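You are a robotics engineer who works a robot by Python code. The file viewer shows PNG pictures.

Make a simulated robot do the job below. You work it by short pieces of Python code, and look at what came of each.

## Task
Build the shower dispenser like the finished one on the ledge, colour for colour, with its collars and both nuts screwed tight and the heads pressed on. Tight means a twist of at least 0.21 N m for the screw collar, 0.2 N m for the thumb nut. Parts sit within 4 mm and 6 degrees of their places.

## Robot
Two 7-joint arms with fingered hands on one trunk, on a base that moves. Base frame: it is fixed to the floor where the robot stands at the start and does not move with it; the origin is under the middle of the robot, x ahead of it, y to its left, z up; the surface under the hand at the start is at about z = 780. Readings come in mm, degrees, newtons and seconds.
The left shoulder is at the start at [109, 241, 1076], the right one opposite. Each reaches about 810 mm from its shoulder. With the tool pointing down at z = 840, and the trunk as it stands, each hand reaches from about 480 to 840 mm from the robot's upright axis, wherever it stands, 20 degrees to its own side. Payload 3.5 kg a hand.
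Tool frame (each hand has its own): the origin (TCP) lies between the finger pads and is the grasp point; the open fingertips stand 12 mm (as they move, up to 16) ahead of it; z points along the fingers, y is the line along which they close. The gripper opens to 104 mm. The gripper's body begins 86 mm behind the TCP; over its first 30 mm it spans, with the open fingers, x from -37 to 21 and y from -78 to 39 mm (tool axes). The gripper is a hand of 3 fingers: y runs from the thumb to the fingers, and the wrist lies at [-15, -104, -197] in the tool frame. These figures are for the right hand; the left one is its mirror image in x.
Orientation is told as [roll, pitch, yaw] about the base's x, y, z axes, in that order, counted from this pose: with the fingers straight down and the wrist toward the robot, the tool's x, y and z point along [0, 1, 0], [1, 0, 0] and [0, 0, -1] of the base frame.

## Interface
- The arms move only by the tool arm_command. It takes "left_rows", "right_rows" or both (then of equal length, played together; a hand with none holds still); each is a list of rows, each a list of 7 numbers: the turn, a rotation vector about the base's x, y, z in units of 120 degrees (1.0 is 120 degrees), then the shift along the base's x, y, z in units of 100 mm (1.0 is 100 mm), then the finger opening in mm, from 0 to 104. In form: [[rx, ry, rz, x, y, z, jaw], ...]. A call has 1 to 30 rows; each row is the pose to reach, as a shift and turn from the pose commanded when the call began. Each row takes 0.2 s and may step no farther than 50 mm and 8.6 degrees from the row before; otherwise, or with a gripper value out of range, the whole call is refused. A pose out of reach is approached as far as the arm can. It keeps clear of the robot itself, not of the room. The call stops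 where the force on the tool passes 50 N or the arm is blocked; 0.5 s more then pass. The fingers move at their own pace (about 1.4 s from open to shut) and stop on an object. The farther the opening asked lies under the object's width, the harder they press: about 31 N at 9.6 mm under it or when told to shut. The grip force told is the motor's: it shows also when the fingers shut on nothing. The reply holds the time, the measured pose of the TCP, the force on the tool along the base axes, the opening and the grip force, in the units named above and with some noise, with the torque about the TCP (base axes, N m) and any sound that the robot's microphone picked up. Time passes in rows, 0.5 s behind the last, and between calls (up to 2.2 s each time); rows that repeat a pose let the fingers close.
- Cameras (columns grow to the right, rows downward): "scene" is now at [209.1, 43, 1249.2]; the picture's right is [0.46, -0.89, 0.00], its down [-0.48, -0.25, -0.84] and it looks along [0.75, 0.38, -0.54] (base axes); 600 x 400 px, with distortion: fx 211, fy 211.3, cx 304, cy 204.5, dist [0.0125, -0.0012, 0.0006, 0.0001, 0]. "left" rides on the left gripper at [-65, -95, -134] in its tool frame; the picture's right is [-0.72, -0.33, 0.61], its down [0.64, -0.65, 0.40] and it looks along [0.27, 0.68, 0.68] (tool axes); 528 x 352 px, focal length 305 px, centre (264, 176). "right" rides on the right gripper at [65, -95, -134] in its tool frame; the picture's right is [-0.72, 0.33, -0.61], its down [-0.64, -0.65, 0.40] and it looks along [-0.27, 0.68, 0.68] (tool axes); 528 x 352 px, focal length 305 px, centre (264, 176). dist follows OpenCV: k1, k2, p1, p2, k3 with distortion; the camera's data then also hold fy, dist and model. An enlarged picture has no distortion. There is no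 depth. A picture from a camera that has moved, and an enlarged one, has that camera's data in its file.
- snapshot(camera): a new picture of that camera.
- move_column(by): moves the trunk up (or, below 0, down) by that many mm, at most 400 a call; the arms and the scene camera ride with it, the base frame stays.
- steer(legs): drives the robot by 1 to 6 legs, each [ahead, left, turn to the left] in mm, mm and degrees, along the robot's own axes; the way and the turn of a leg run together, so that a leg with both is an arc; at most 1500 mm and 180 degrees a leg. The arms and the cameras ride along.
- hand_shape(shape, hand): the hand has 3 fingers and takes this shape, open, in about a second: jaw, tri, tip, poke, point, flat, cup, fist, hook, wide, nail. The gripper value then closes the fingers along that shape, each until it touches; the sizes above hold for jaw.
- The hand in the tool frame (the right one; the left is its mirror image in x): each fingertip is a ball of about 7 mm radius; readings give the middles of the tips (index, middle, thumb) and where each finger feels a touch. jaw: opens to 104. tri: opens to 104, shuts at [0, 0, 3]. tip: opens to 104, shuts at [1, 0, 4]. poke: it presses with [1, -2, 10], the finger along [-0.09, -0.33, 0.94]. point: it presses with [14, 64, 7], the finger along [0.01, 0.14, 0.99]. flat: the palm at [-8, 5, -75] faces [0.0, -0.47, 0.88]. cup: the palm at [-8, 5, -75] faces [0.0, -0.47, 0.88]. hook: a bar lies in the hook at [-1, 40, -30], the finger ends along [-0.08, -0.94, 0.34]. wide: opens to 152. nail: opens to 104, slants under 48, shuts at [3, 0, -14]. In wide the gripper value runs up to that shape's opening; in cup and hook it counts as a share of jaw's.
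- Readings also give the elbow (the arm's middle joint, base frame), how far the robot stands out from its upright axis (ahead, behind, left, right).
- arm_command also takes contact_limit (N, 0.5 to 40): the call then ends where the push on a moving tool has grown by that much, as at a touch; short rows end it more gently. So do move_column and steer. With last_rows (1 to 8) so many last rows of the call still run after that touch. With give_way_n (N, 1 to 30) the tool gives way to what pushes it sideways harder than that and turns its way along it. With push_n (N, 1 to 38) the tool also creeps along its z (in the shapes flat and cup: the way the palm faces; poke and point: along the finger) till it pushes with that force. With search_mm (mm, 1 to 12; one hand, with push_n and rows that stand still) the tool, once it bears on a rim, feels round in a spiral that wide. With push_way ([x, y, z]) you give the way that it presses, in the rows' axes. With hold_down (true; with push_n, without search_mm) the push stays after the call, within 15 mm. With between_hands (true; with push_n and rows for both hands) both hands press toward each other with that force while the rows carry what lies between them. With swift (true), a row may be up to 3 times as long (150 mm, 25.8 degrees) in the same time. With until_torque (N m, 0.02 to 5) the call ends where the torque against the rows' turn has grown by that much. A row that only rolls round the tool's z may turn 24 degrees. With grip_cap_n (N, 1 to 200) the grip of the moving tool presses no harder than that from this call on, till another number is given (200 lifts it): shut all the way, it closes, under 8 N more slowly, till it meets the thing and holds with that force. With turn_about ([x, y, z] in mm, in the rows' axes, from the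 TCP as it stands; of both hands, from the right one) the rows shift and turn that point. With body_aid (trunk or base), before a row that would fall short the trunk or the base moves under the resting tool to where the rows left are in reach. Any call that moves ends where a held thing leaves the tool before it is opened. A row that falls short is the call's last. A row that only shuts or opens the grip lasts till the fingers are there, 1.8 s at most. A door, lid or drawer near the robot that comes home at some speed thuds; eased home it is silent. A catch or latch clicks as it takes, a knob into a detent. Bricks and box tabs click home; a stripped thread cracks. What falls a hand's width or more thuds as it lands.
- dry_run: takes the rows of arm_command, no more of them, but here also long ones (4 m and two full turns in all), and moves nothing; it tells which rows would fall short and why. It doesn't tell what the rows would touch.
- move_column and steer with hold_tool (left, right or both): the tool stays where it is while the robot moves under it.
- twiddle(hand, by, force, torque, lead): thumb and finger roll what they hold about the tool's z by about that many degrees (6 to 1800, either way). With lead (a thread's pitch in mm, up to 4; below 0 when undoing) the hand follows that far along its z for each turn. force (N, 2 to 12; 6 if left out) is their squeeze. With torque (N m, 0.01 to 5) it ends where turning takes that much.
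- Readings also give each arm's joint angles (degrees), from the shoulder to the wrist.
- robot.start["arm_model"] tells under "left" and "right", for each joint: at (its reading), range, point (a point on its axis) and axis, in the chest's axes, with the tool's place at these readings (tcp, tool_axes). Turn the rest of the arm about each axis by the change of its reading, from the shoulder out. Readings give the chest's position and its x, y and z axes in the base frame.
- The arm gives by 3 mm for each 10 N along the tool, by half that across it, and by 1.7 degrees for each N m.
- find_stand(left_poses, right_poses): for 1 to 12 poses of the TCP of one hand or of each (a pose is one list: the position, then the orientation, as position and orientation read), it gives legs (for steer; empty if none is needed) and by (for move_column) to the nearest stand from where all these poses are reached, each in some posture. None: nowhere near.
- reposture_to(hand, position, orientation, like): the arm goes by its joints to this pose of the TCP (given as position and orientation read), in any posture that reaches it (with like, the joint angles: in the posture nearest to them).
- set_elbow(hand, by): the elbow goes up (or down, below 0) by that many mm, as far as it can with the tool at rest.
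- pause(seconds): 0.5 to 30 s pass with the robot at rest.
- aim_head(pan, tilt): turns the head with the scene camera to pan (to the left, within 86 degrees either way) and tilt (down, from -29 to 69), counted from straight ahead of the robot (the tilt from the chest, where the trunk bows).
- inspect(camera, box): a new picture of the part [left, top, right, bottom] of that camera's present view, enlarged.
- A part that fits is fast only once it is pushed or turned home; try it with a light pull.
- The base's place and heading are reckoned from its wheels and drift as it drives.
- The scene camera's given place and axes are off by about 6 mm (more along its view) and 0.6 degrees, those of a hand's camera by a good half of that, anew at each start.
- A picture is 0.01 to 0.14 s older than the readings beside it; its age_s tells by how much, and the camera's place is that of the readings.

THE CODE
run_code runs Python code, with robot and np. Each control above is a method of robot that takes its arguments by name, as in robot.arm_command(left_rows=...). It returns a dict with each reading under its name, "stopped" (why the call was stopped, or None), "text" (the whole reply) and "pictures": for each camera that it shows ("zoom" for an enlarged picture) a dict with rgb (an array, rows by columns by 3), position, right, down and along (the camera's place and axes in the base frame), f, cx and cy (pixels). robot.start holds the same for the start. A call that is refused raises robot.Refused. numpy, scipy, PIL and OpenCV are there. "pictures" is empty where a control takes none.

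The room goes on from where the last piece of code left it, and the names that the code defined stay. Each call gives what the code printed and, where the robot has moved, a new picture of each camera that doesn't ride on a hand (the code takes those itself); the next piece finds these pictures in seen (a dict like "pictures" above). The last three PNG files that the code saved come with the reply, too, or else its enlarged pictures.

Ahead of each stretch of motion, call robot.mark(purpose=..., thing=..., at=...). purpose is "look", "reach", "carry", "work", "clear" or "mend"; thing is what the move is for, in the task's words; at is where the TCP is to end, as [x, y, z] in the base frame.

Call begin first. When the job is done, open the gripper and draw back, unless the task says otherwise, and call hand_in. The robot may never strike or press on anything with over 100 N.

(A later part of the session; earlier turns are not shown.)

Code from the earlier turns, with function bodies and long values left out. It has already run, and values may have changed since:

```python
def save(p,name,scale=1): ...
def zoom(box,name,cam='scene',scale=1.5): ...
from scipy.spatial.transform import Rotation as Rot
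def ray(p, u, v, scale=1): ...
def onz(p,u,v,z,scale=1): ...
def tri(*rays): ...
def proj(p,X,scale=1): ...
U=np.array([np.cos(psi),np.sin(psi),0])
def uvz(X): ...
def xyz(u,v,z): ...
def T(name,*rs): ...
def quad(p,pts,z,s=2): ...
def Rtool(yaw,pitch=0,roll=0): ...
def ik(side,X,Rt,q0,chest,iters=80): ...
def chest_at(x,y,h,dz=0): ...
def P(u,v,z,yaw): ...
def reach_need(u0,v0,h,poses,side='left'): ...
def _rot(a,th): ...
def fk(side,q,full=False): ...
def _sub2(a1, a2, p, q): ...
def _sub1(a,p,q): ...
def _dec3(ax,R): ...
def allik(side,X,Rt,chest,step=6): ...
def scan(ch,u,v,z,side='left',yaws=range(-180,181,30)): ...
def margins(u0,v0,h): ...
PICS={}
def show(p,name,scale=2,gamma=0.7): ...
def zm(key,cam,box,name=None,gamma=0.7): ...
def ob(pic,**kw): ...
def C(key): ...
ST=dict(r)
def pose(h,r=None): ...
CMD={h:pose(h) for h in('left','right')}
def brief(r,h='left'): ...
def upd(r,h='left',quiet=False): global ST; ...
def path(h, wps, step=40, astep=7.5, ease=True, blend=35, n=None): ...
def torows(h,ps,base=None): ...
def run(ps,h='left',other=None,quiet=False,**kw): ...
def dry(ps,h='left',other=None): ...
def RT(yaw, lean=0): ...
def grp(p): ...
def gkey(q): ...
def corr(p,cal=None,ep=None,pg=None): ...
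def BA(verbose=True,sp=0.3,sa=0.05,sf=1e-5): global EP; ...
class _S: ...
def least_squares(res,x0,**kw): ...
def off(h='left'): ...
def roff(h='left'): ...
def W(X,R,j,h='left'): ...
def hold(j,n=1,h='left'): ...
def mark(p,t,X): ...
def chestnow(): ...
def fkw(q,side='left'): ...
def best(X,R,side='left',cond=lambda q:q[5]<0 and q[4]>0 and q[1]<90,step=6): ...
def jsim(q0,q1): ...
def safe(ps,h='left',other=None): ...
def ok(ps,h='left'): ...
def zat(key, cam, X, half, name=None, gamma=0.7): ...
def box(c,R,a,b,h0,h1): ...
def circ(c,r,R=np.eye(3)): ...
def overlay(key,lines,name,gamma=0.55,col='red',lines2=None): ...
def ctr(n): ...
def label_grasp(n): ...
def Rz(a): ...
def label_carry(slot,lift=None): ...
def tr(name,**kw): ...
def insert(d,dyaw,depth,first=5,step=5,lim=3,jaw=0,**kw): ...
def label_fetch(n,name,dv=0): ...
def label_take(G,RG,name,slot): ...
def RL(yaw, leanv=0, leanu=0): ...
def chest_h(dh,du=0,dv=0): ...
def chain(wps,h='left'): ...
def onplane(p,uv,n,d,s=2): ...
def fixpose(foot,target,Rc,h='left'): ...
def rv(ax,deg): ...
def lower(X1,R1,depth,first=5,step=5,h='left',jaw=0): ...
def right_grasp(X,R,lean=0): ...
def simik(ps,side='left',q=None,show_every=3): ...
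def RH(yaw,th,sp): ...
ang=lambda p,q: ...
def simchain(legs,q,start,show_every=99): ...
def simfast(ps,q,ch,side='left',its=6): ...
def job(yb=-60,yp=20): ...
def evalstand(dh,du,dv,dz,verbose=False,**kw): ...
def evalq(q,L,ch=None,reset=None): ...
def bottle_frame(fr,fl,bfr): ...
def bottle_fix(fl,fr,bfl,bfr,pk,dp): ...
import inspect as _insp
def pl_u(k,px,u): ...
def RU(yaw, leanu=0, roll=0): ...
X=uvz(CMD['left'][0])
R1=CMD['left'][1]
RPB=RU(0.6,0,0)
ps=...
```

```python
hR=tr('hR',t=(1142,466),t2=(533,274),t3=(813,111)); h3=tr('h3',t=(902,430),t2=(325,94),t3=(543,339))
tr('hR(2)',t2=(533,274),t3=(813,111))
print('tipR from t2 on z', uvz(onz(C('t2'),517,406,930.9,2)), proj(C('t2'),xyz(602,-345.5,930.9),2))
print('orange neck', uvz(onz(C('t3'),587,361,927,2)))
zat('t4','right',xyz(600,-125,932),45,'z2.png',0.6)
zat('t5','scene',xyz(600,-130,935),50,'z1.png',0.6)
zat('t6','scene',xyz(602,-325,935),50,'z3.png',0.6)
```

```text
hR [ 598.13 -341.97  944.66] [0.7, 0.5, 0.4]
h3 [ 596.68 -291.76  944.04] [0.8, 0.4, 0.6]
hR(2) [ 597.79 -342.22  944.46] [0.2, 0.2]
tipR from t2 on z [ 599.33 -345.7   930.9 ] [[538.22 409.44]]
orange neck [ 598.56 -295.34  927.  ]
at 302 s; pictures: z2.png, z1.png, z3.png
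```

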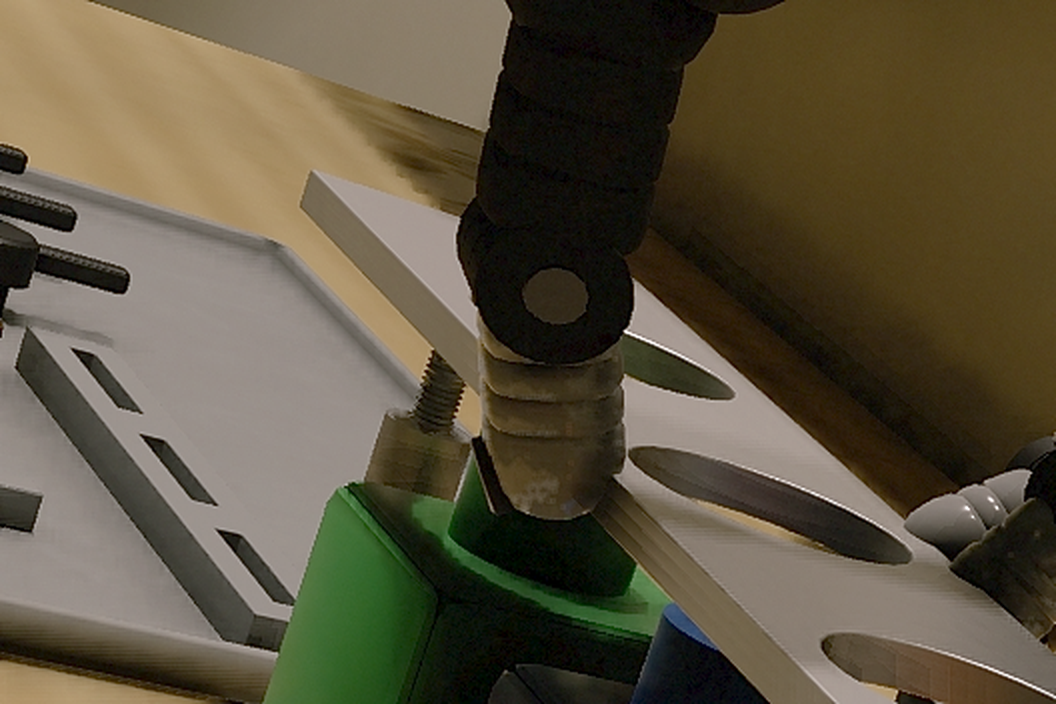

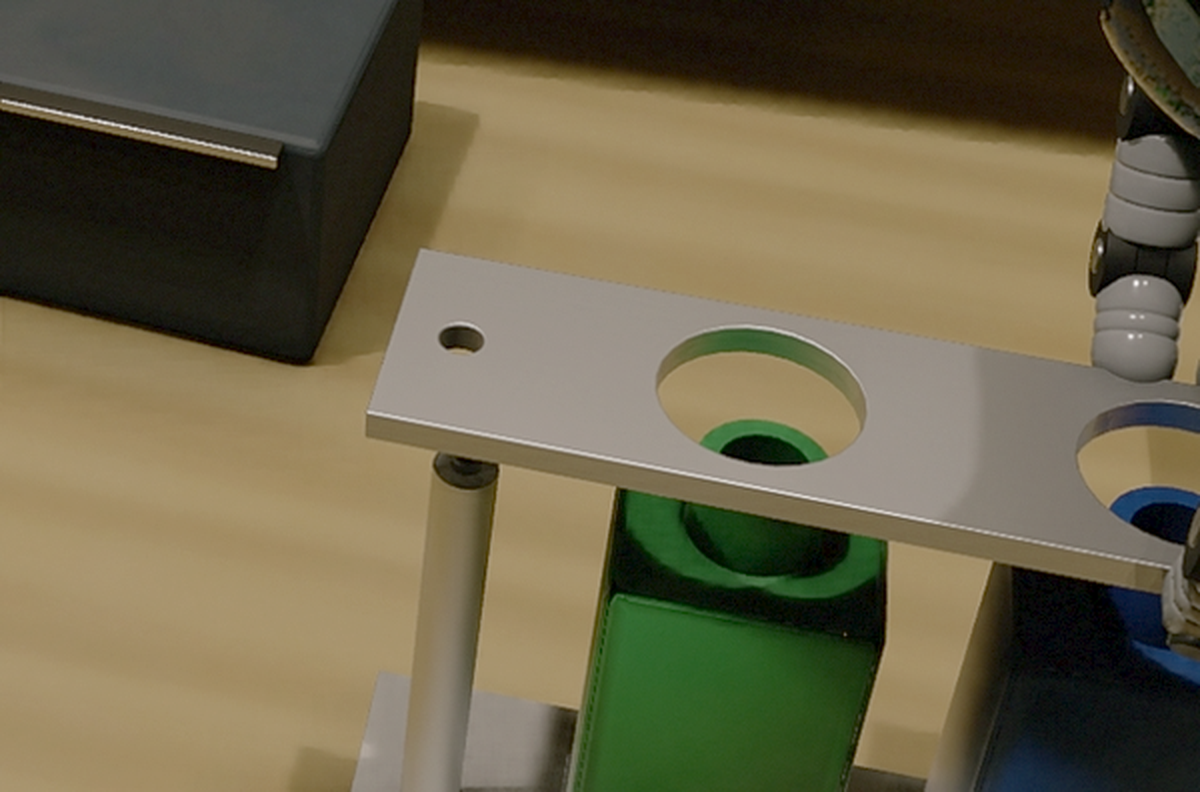

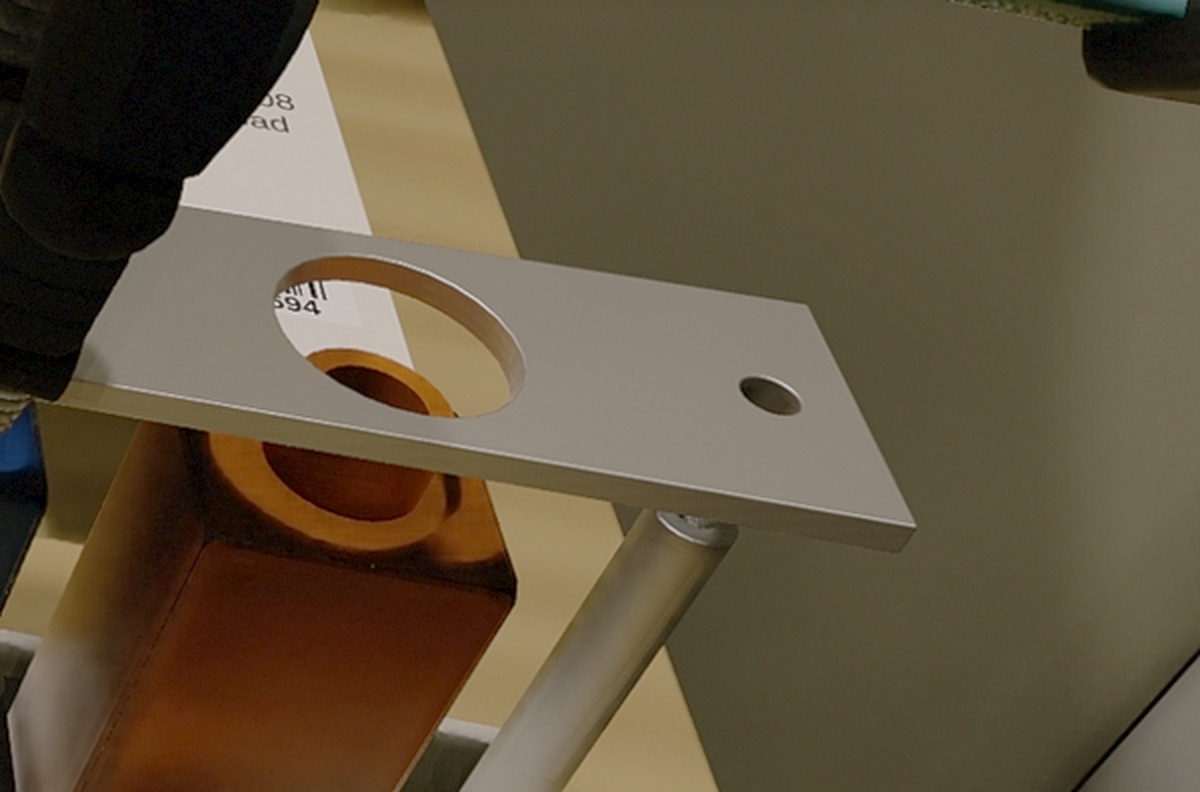

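```python
sR=tr('shoulderR',t6=(696,523),t2=(460,555)); sL=tr('shoulderL',t5=(465,468),t4=(428,428))
hR=tr('hR',t6=(770,395),t2=(533,274)); FRc=tr('FR',t6=(915,526),t2=(386,277)); BRc=tr('BR',t6=(808,305),t2=(764,361)); FLc=tr('FL',t5=(368,412),t4=(315,171))
h2=tr('h2',t=(597,372),t4=(771,505))
d=uvz(FLc)-uvz(FRc); print('plate edge',d,np.linalg.norm(d),np.degrees(np.arctan2(-d[0],d[1])),np.degrees(np.arctan2(d[2],d[1])))
d2=uvz(sL)-uvz(sR); print('posts',d2,np.degrees(np.arctan2(-d2[0],d2[1])))
zL=uvz(hR)[2]+d[2]*238/262
print('hL',uvz(onz(C('t5'),461,337,zL,2)))
```

```text
shoulderR [ 599.85 -345.46  913.29] [0.3, 0.3]
shoulderL [ 596.91 -108.33  913.91] [0.8, 0.8]
hR [ 597.59 -342.54  944.66] [0.3, 0.3]
FR [ 575.12 -354.26  944.97] [0.2, 0.2]
BR [ 620.13 -354.19  944.33] [0.4, 0.4]
FL [577.33 -92.91 942.17] [0.6, 0.6]
h2 [ 596.51 -222.68  944.24] [1.7, 1.7]
plate edge [  2.2  261.35  -2.81] 261.3711989191787 -0.48312799162634534 -0.6153267001814651
posts [ -2.95 237.12   0.62] 0.7120030205405047
hL [ 600.91 -104.95  942.11]
at 302 s; pictures: none, as the robot has not moved
```

```python
Xm,Rm=pose('left'); pc=xyz(598.9,-224,943.4)
Rc=Rz(1.3)@Rot.from_rotvec(U*np.radians(0.6)).as_matrix() if np.shape(Rz(1.3))==(3,3) else None
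Xt=xyz(598.4,-227,940.2)+Rc@(Xm-pc); Rt=Rc@Rm
print(uvz(Xt))
mark('carry','top plate',Xt+[0,0,-21])
Xc,Rcm=CMD['left']
ps=[(Xc+(Xt-Xc)*s,(Rot.from_rotvec(Rot.from_matrix(Rt@Rcm.T).as_rotvec()*s)).as_matrix()@Rcm,0) for s in (0.4,0.8,1,1)]
r=run(safe(ps))
zat('t2','right',xyz(600,-340,935),45,'z2.png',0.6)
zat('t5','scene',xyz(600,-130,935),50,'z1.png',0.6)
zat('t4','right',xyz(600,-125,932),45,'z3.png',0.6)
zat('t6','scene',xyz(602,-325,935),50,'z4.png',0.6)
from PIL import Image
def tile(names,out,scale=1.0):
    ims=[Image.open(n) for n in names]; W_=max(i.width for i in ims); H_=max(i.height for i in ims)
    T_=Image.new('RGB',(W_*len(ims),H_))
    for k,i in enumerate(ims): T_.paste(i,(k*W_,0))
    T_.save(out)
```

```text
[ 598.78 -229.5   942.37]
t 303.3 left uvz [ 598.4 -229.4  940.7] rpy [1.0, 0.4, 18.4] F [ 0.1 -0.6  0.8] M [-0.   -0.01 -0.03] gap 38.4 grip 17.8 stop: None
    left_touch: [[-6.8, 22.1, 4.1], [10.2, 22.1, 4.4], [0.8, -24.3, 3.2]]
    left joints allow a turn about the tool's z of: [170.0, -100.0]
at 305 s; pictures: scene, z1.png, z3.png, z4.png
```

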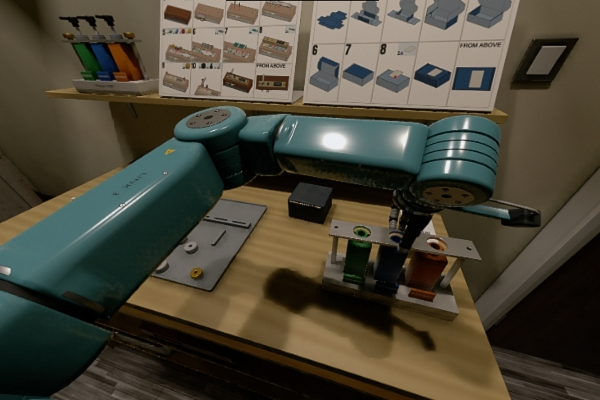

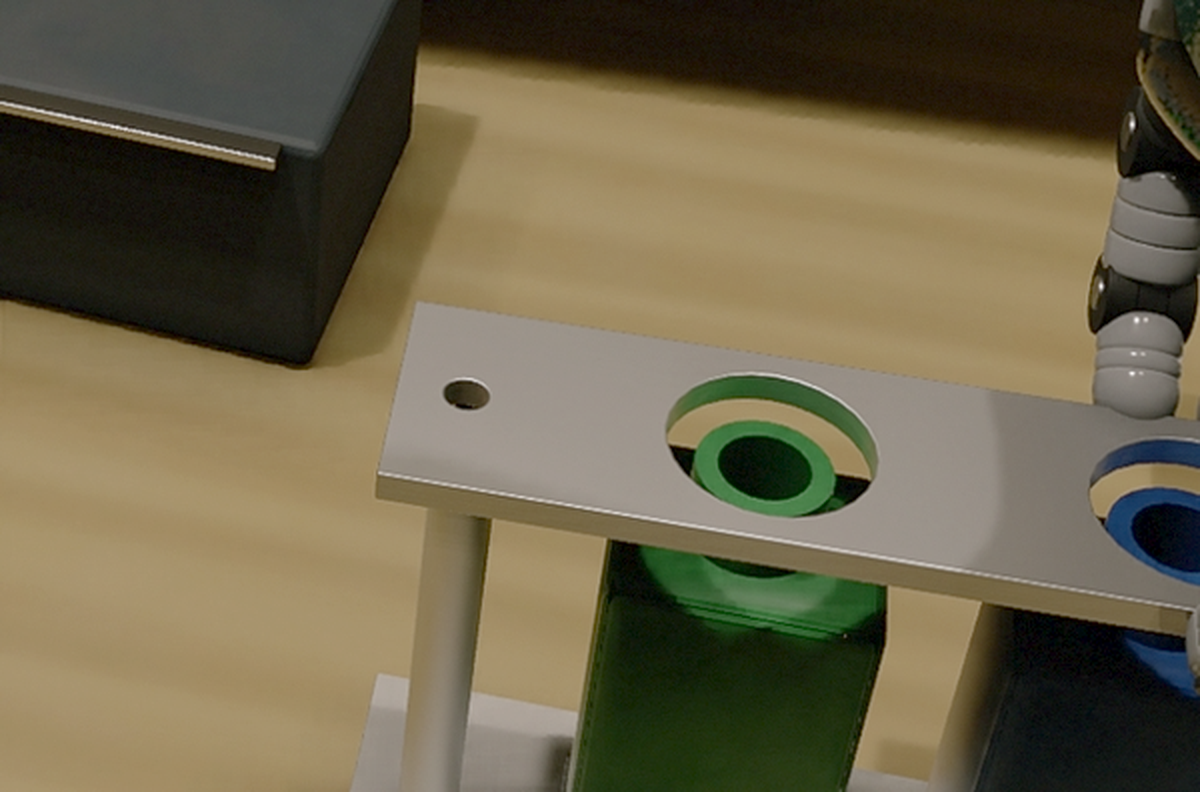

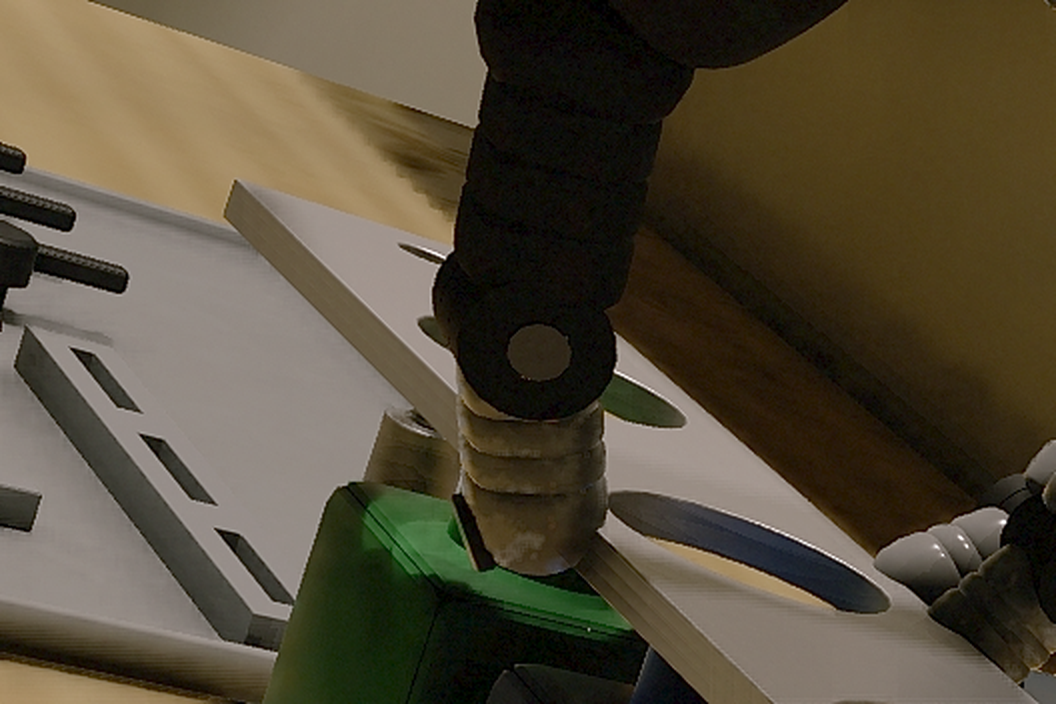

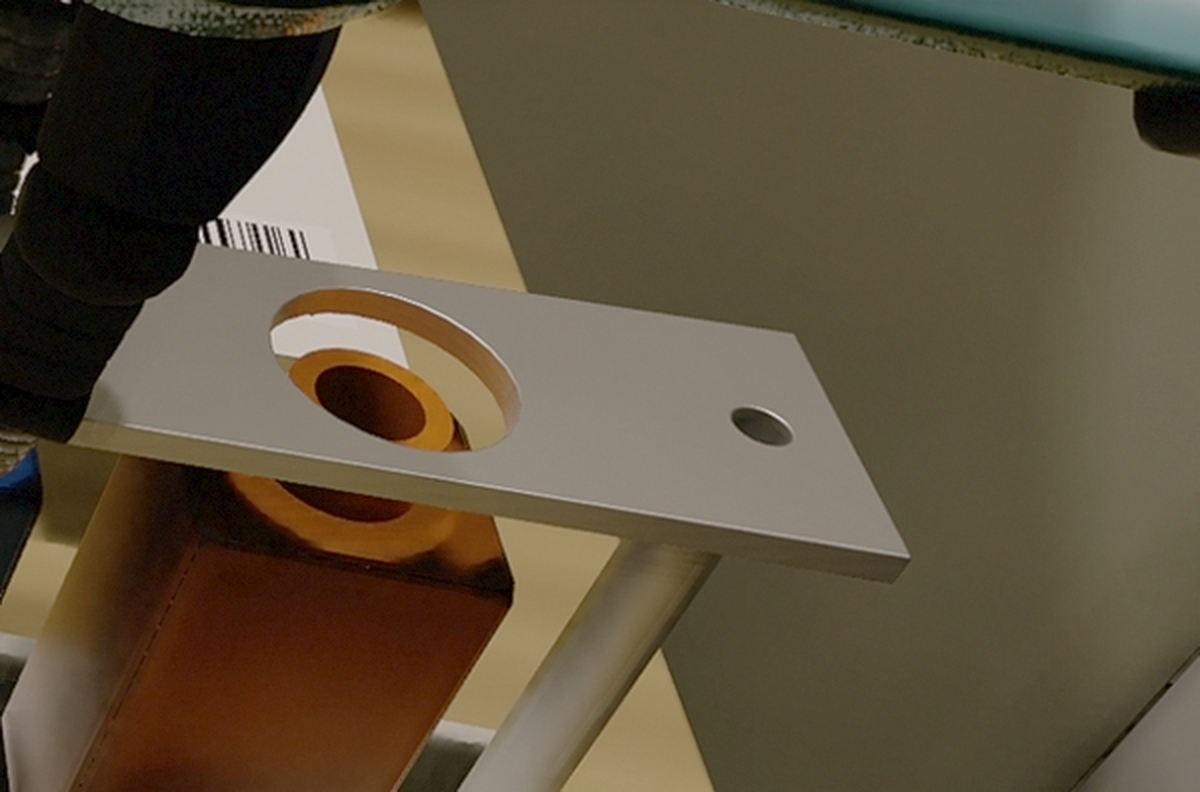

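View z2.png

```text
The path z2.png is not an absolute path, it should start with `/`. Maybe you meant /z2.png?
```

```python
import os; print(os.getcwd())
hL=tr('hL',t5=(466,393),t4=(425,253)); FLc=tr('FL',t5=(378,472),t4=(236,181))
show(PICS['t2'],'z2.png',2,0.6)
```

```text
/workdir/runs/start0
hL [ 589.68 -107.73  938.62] [0.9, 0.9]
FL [567.26 -96.77 938.47] [0.9, 0.9]
at 305 s; pictures: z2.png
```

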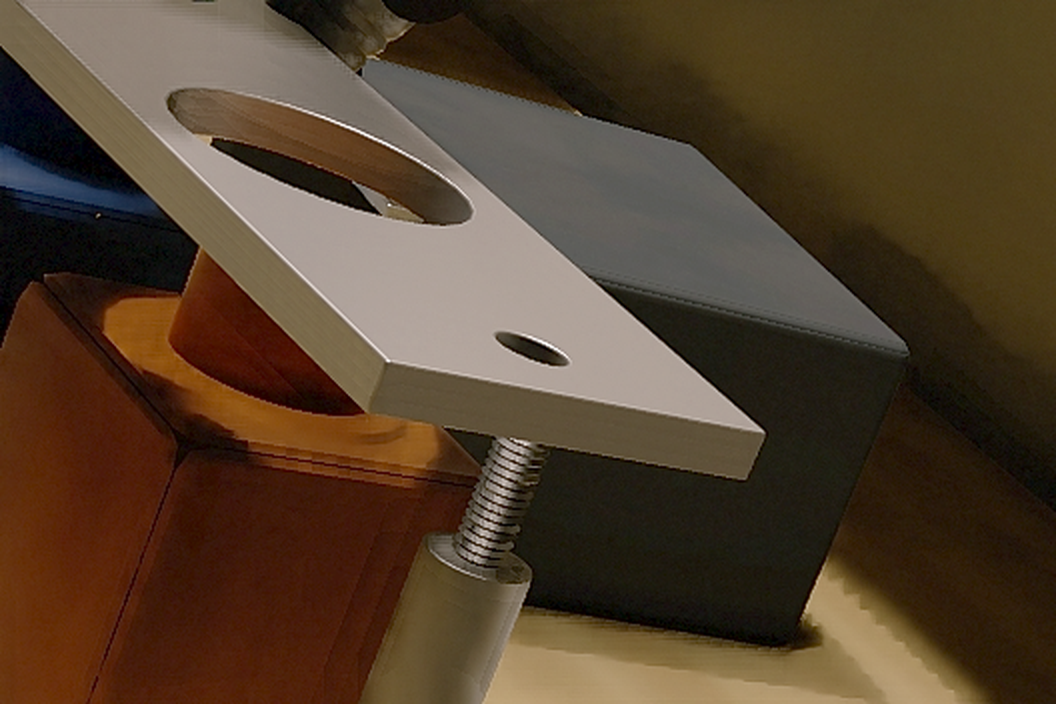

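```python
hR=tr('hR',t6=(762,426),t2=(532,349)); FRc=tr('FR',t6=(909,558),t2=(387,362)); BRc=tr('BR',t6=(795,334),t2=(764,434))
print('shoulderR',uvz(onz(C('t2'),479,559,913.3,2)), proj(C('t2'),sR,2), proj(C('t4'),sL,2))
d=uvz(FLc)-uvz(FRc); print('plate edge',d,np.linalg.norm(d),np.degrees(np.arctan2(-d[0],d[1])),np.degrees(np.arctan2(d[2],d[1])))
r=upd(robot.pause(seconds=0.5)); print(ST['left_fingertips'])
zat('t3','left',xyz(601,-290,935),90,'z3.png',0.6)
zat('t','scene',xyz(601,-227,935),150,'z1.png',0.6)
```

```text
hR [ 597.9  -344.24  937.42] [0.6, 0.6]
FR [ 575.66 -356.48  937.48] [0.6, 0.6]
BR [ 620.85 -355.41  936.92] [0.7, 0.7]
shoulderR [ 599.65 -345.91  913.3 ] [[478.6  557.71]] [[432.06 425.85]]
plate edge [ -8.4  259.72   0.98] 259.8538732213727 1.8515883787902045 0.2172324264394253
t 307.8 left uvz [ 598.5 -229.2  940.7] rpy [1.0, 0.4, 18.3] F [-0.3  0.5  1.2] M [ 0.03 -0.01 -0.05] gap 38.1 grip 18.1 stop: None
    left_mean force: [0.33, -0.04, 0.3]
    left_touch: [[-6.6, 21.8, 4.2], [10.5, 21.7, 4.5], [-1.0, -23.3, 3.1]]
    right_mean force: [0.27, -0.05, 0.11]
[[-7.2, 25.5, 3.6], [10.3, 25.8, 4.0], [-0.6, -28.4, 3.5]]
at 309 s; pictures: scene, z3.png, z1.png
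```

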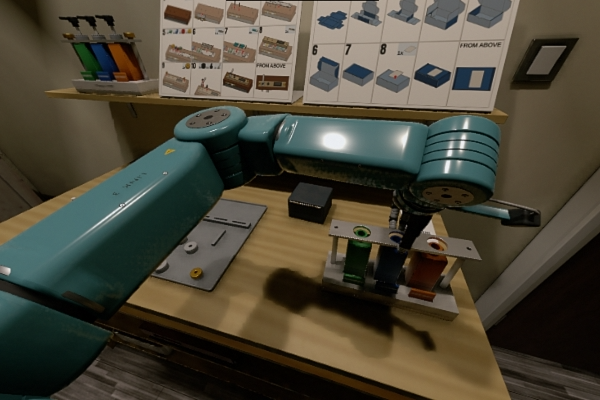

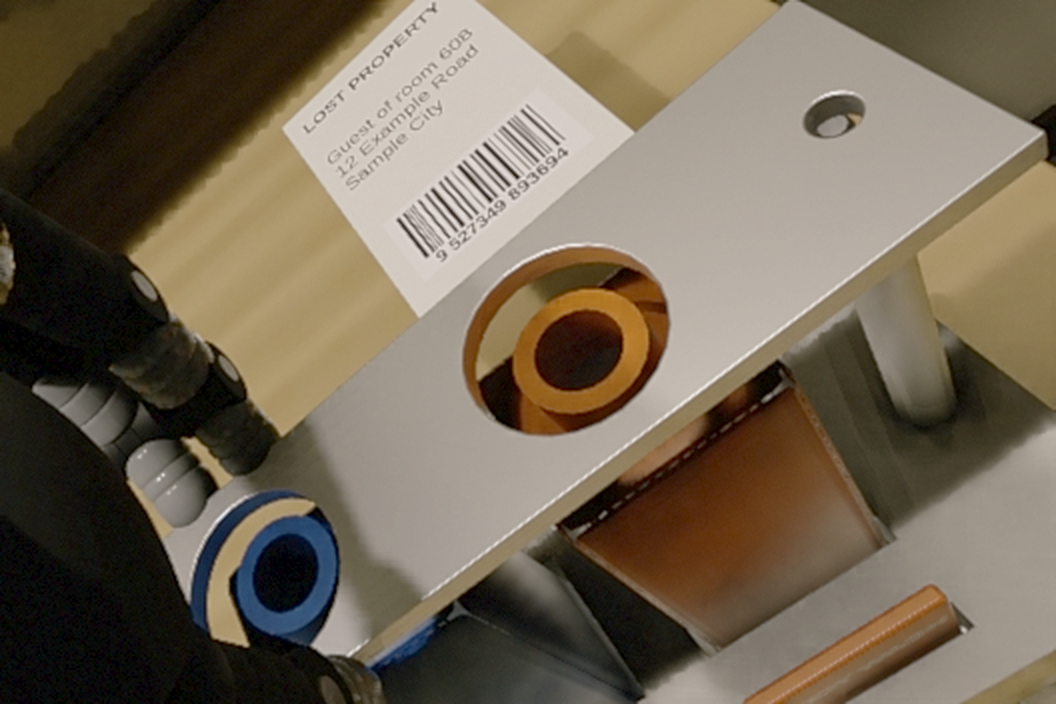

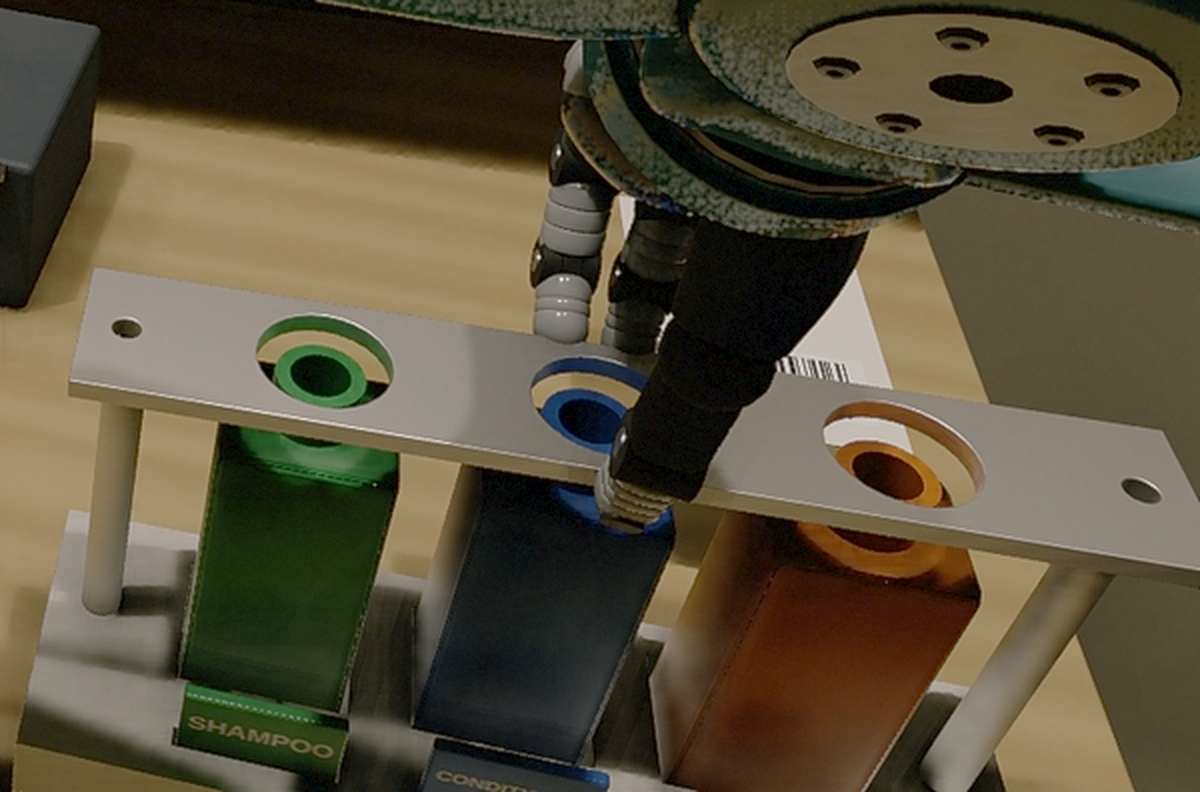

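```python
Xc,Rcm=CMD['left']; pc=xyz(593.8,-226,938)
Rc=Rz(-1.0)
Xt=xyz(593.8+3.6,-226-0.8,938.5)+Rc@(Xc-pc); Rt=Rc@Rcm
ps=[(Xc+(Xt-Xc)*s,(Rot.from_rotvec(Rot.from_matrix(Rt@Rcm.T).as_rotvec()*s)).as_matrix()@Rcm,0) for s in (0.3,0.6,0.85,1,1)]
r=run(safe(ps))
def four():
    zat('t2','right',xyz(600,-340,935),45,'za.png',0.6)
    zat('t5','scene',xyz(600,-130,935),50,'zb.png',0.6)
    zat('t4','right',xyz(600,-125,932),45,'zc.png',0.6)
    zat('t6','scene',xyz(602,-325,935),50,'zd.png',0.6)
    T_=Image.new('RGB',(1200,792)); T_.paste(Image.open('zb.png').crop((300,0,900,792)),(0,0)); T_.paste(Image.open('zd.png').crop((400,0,1000,792)),(600,0)); T_.save('z1.png')
    T_=Image.new('RGB',(1200,704)); T_.paste(Image.open('zc.png').crop((100,0,700,704)),(0,0)); T_.paste(Image.open('za.png').crop((250,0,850,704)),(600,0)); T_.save('z2.png')
    zat('t3','left',xyz(601,-335,935),40,'z3.png',0.6)
four()
```

```text
t 311.7 left uvz [ 600.8 -229.7  940.4] rpy [1.1, 0.5, 17.4] F [ 0.4  1.  -1. ] M [0.04 0.02 0.01] gap 38.1 grip 17.7 stop: None
    left_touch: [[-7.1, 21.8, 4.5], [10.0, 21.3, 2.5], [-1.2, -24.7, 2.9]]
    left joints allow a turn about the tool's z of: [160.0, -90.0]
at 315 s; pictures: scene, z1.png, z2.png, z3.png
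```

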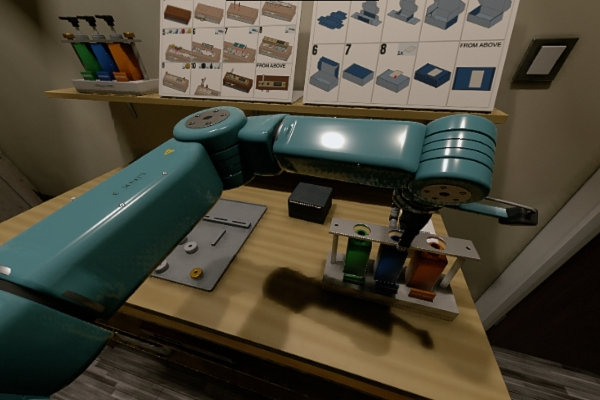

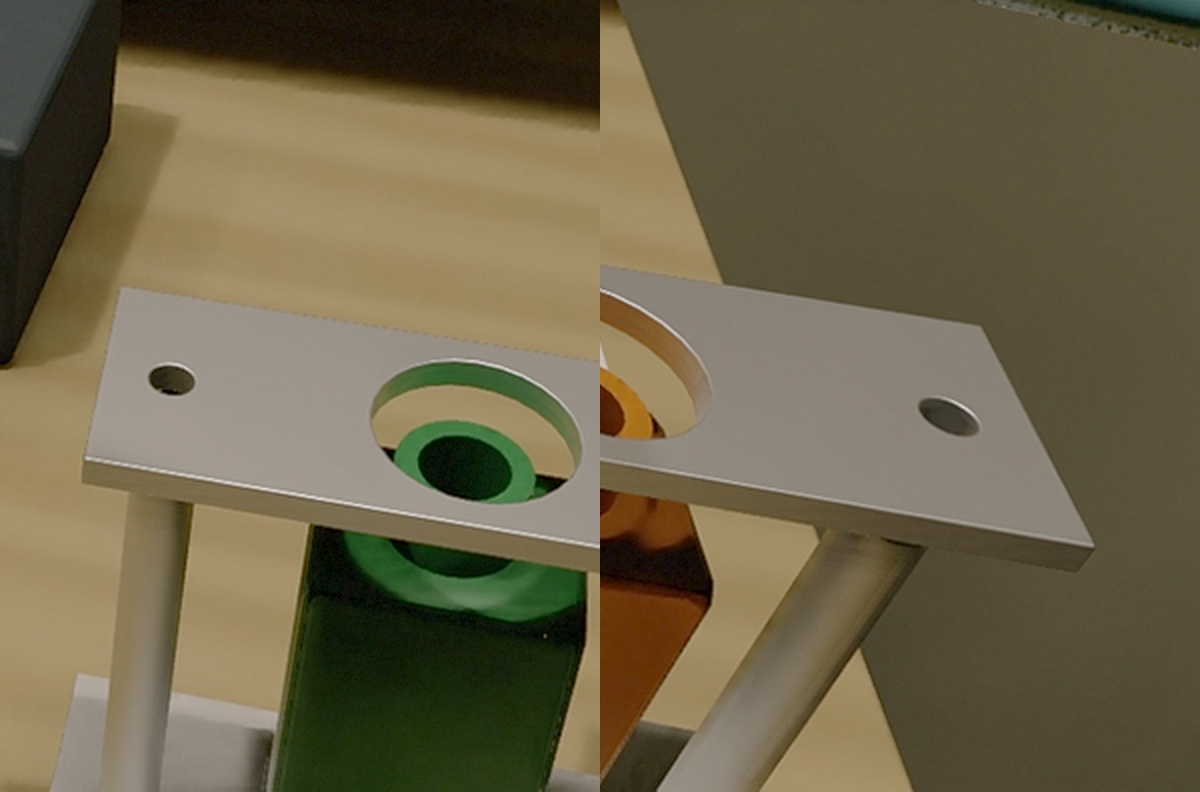

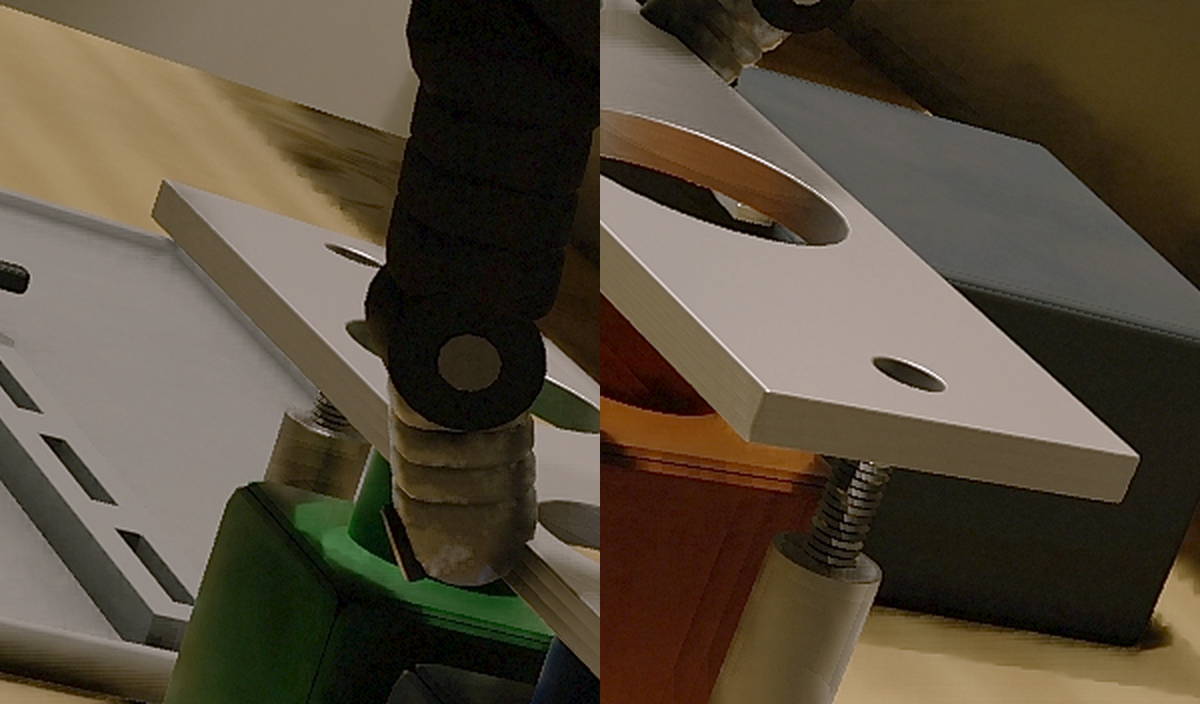

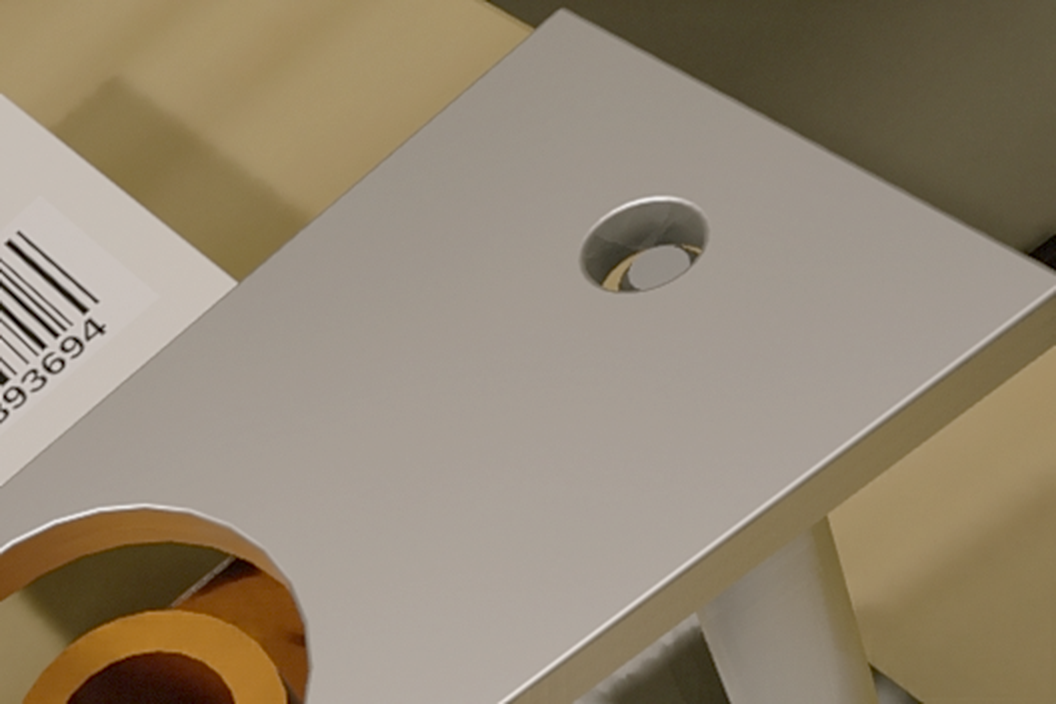

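```python
hL=tr('hL',t5=(172+300,378),t4=(352+100,254)); FLc=tr('FL',t5=(83+300,459),t4=(163+100,181))
hR=tr('hR',t6=(949-200,417),t2=(909-350,374)); FRc=tr('FR',t6=(1094-200,547),t2=(767-350,391))
print('sL proj',proj(C('t4'),sL,2),'seen (427,428)');print('sR proj',proj(C('t2'),sR,2),'seen',(828-350,557))
print(uvz(sL),uvz(sR))
```

```text
hL [ 592.75 -108.26  939.59] [0.7, 0.7]
FL [570.02 -97.17 939.37] [0.5, 0.5]
hR [ 601.84 -344.51  935.29] [0.6, 0.6]
FR [ 579.67 -356.86  935.2 ] [0.6, 0.6]
sL proj [[432.76 425.7 ]] seen (427,428)
sR proj [[477.95 557.27]] seen (478, 557)
[ 596.91 -108.33  913.91] [ 599.85 -345.46  913.29]
at 315 s; pictures: none, as the robot has not moved
```

```python
Xc,Rcm=CMD['left']; pc=xyz(597.3,-226.4,937.4)
Rc=Rz(-1.05)@Rot.from_rotvec(U*np.radians(-0.2)).as_matrix()
Xt=xyz(597.3+1.1,-226.4-0.3,937.0)+Rc@(Xc-pc); Rt=Rc@Rcm
ps=[(Xc+(Xt-Xc)*s,(Rot.from_rotvec(Rot.from_matrix(Rt@Rcm.T).as_rotvec()*s)).as_matrix()@Rcm,0) for s in (0.4,0.8,1,1)]
r=run(safe(ps))
four()
```

```text
t 318.3 left uvz [ 602.1 -230.   941.1] rpy [0.7, 0.4, 16.1] F [ 0.6 -0.5 -1.6] M [0.03 0.02 0.01] gap 38.4 grip 17.9 stop: None
    left_touch: [[-6.1, 21.8, 3.8], [11.0, 22.2, 3.2], [0.2, -24.0, 3.1]]
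    left joints allow a turn about the tool's z of: [160.0, -100.0]
at 322 s; pictures: scene, z1.png, z2.png, z3.png
```

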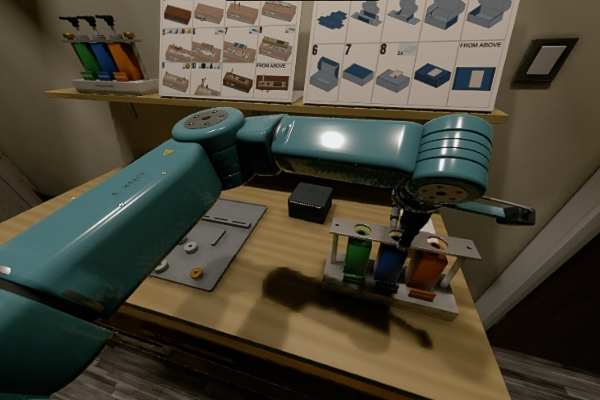

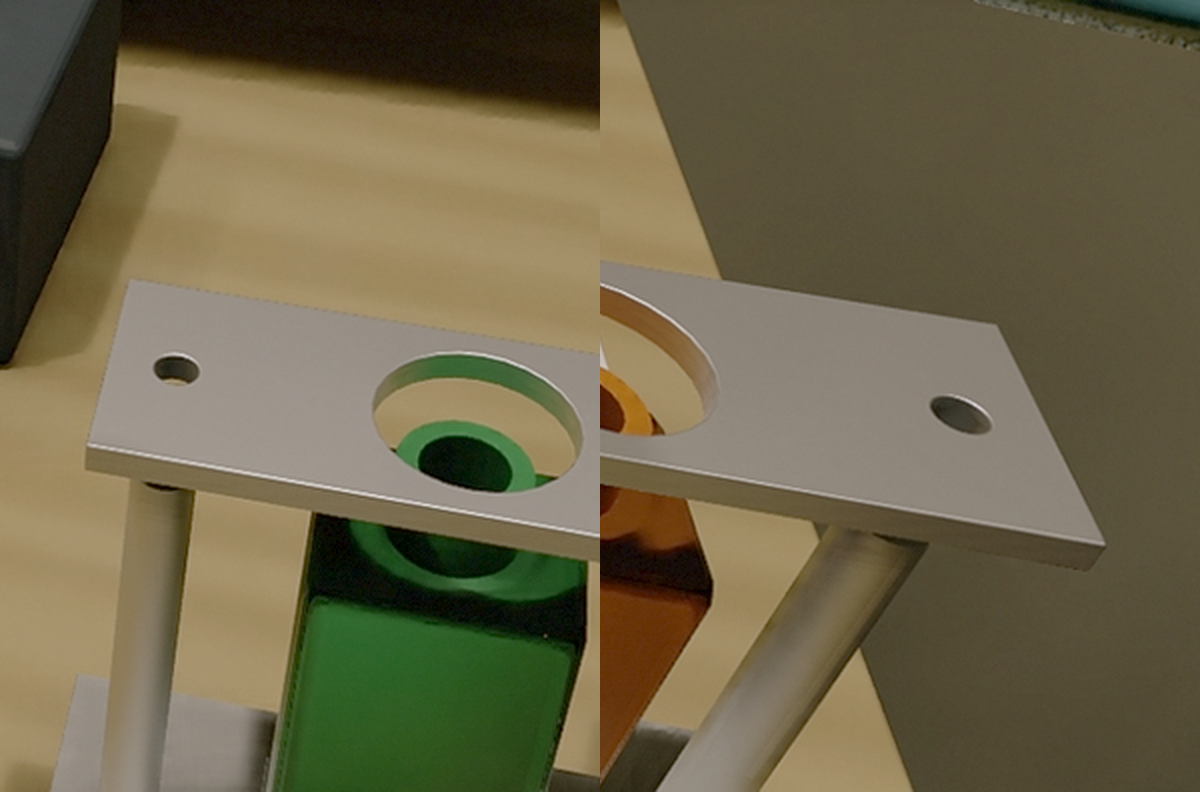

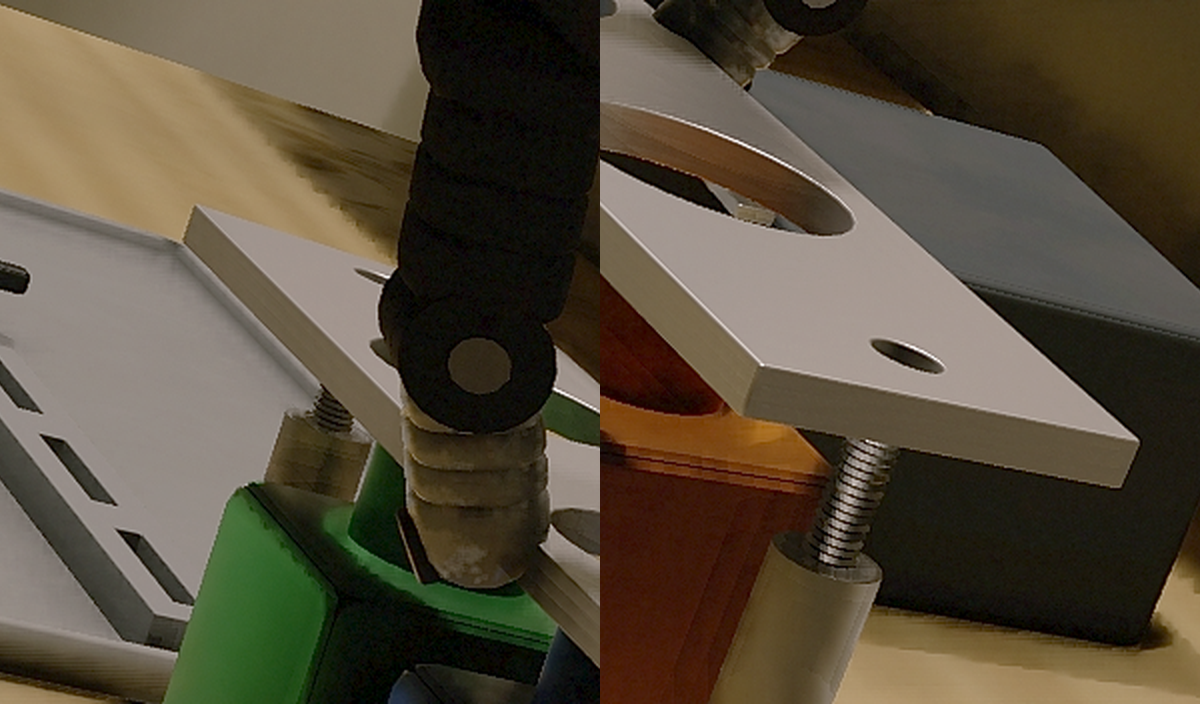

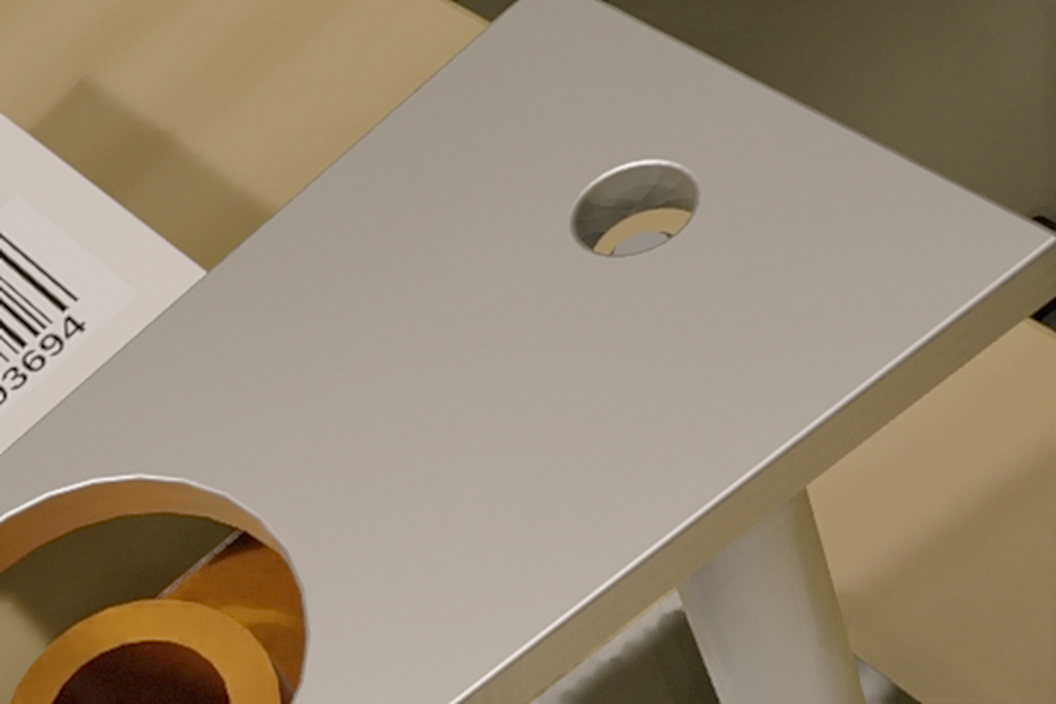

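```python
FLc=tr('FL',t5=(87+300,445),t4=(196+100,206)); print('hL',uvz(onz(C('t5'),177+300,369,uvz(FLc)[2]+0.1,2)))
hR=tr('hR',t6=(961-200,414),t2=(907-350,356)); FRc=tr('FR',t6=(1104-200,545),t2=(762-350,366))
tr('hR3',t6=(961-200,414),t2=(907-350,356),t3=(635,207))
print('tipR via left cam',uvz(onz(C('t3'),640,250,931.3,2)),'hR via left cam',uvz(onz(C('t3'),635,207,uvz(hR)[2],2)))
```

```text
FL [575.15 -96.86 937.49] [0.7, 0.7]
hL [ 598.49 -108.48  937.59]
hR [ 600.57 -344.92  937.35] [0.6, 0.6]
FR [ 578.19 -356.69  937.5 ] [0.5, 0.5]
hR3 [ 601.26 -345.47  937.79] [0.4, 1.5, 1.8]
tipR via left cam [ 604.29 -346.57  931.3 ] hR via left cam [ 603.49 -346.77  937.35]
at 322 s; pictures: none, as the robot has not moved
```

```python
Xc,Rcm=CMD['left']
X1=Xc-0.6*U; R1=Rz(0.1)@Rcm
ps=[(X1+[0,0,-d],R1,0) for d in (1.5,3.5,6,9,12,15,18,20,22)]
r=run(safe(ps),contact_limit=4)
four()
```

```text
t 326.3 left uvz [ 603.  -231.   922.7] rpy [0.7, 0.4, 16.2] F [ 0.3  0.3 -1.4] M [-0.02  0.01  0.07] gap 38.3 grip 17.9 stop: stopped in row 9 (left hand): the force on the tool changed by as much as was asked; the commanded pose now lies on the row's line, as far along as the tool got
    left_touch: [[-6.0, 22.1, 4.1], [10.6, 22.2, 4.1], [0.0, -23.7, 3.2]]
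    left joints allow a turn about the tool's z of: [170.0, -100.0]
    stopped in row 9 (left hand): the force on the tool changed by as much as was asked; the commanded pose now lies on the row's line, as far along as the tool got
at 330 s; pictures: scene, z1.png, z2.png, z3.png
```

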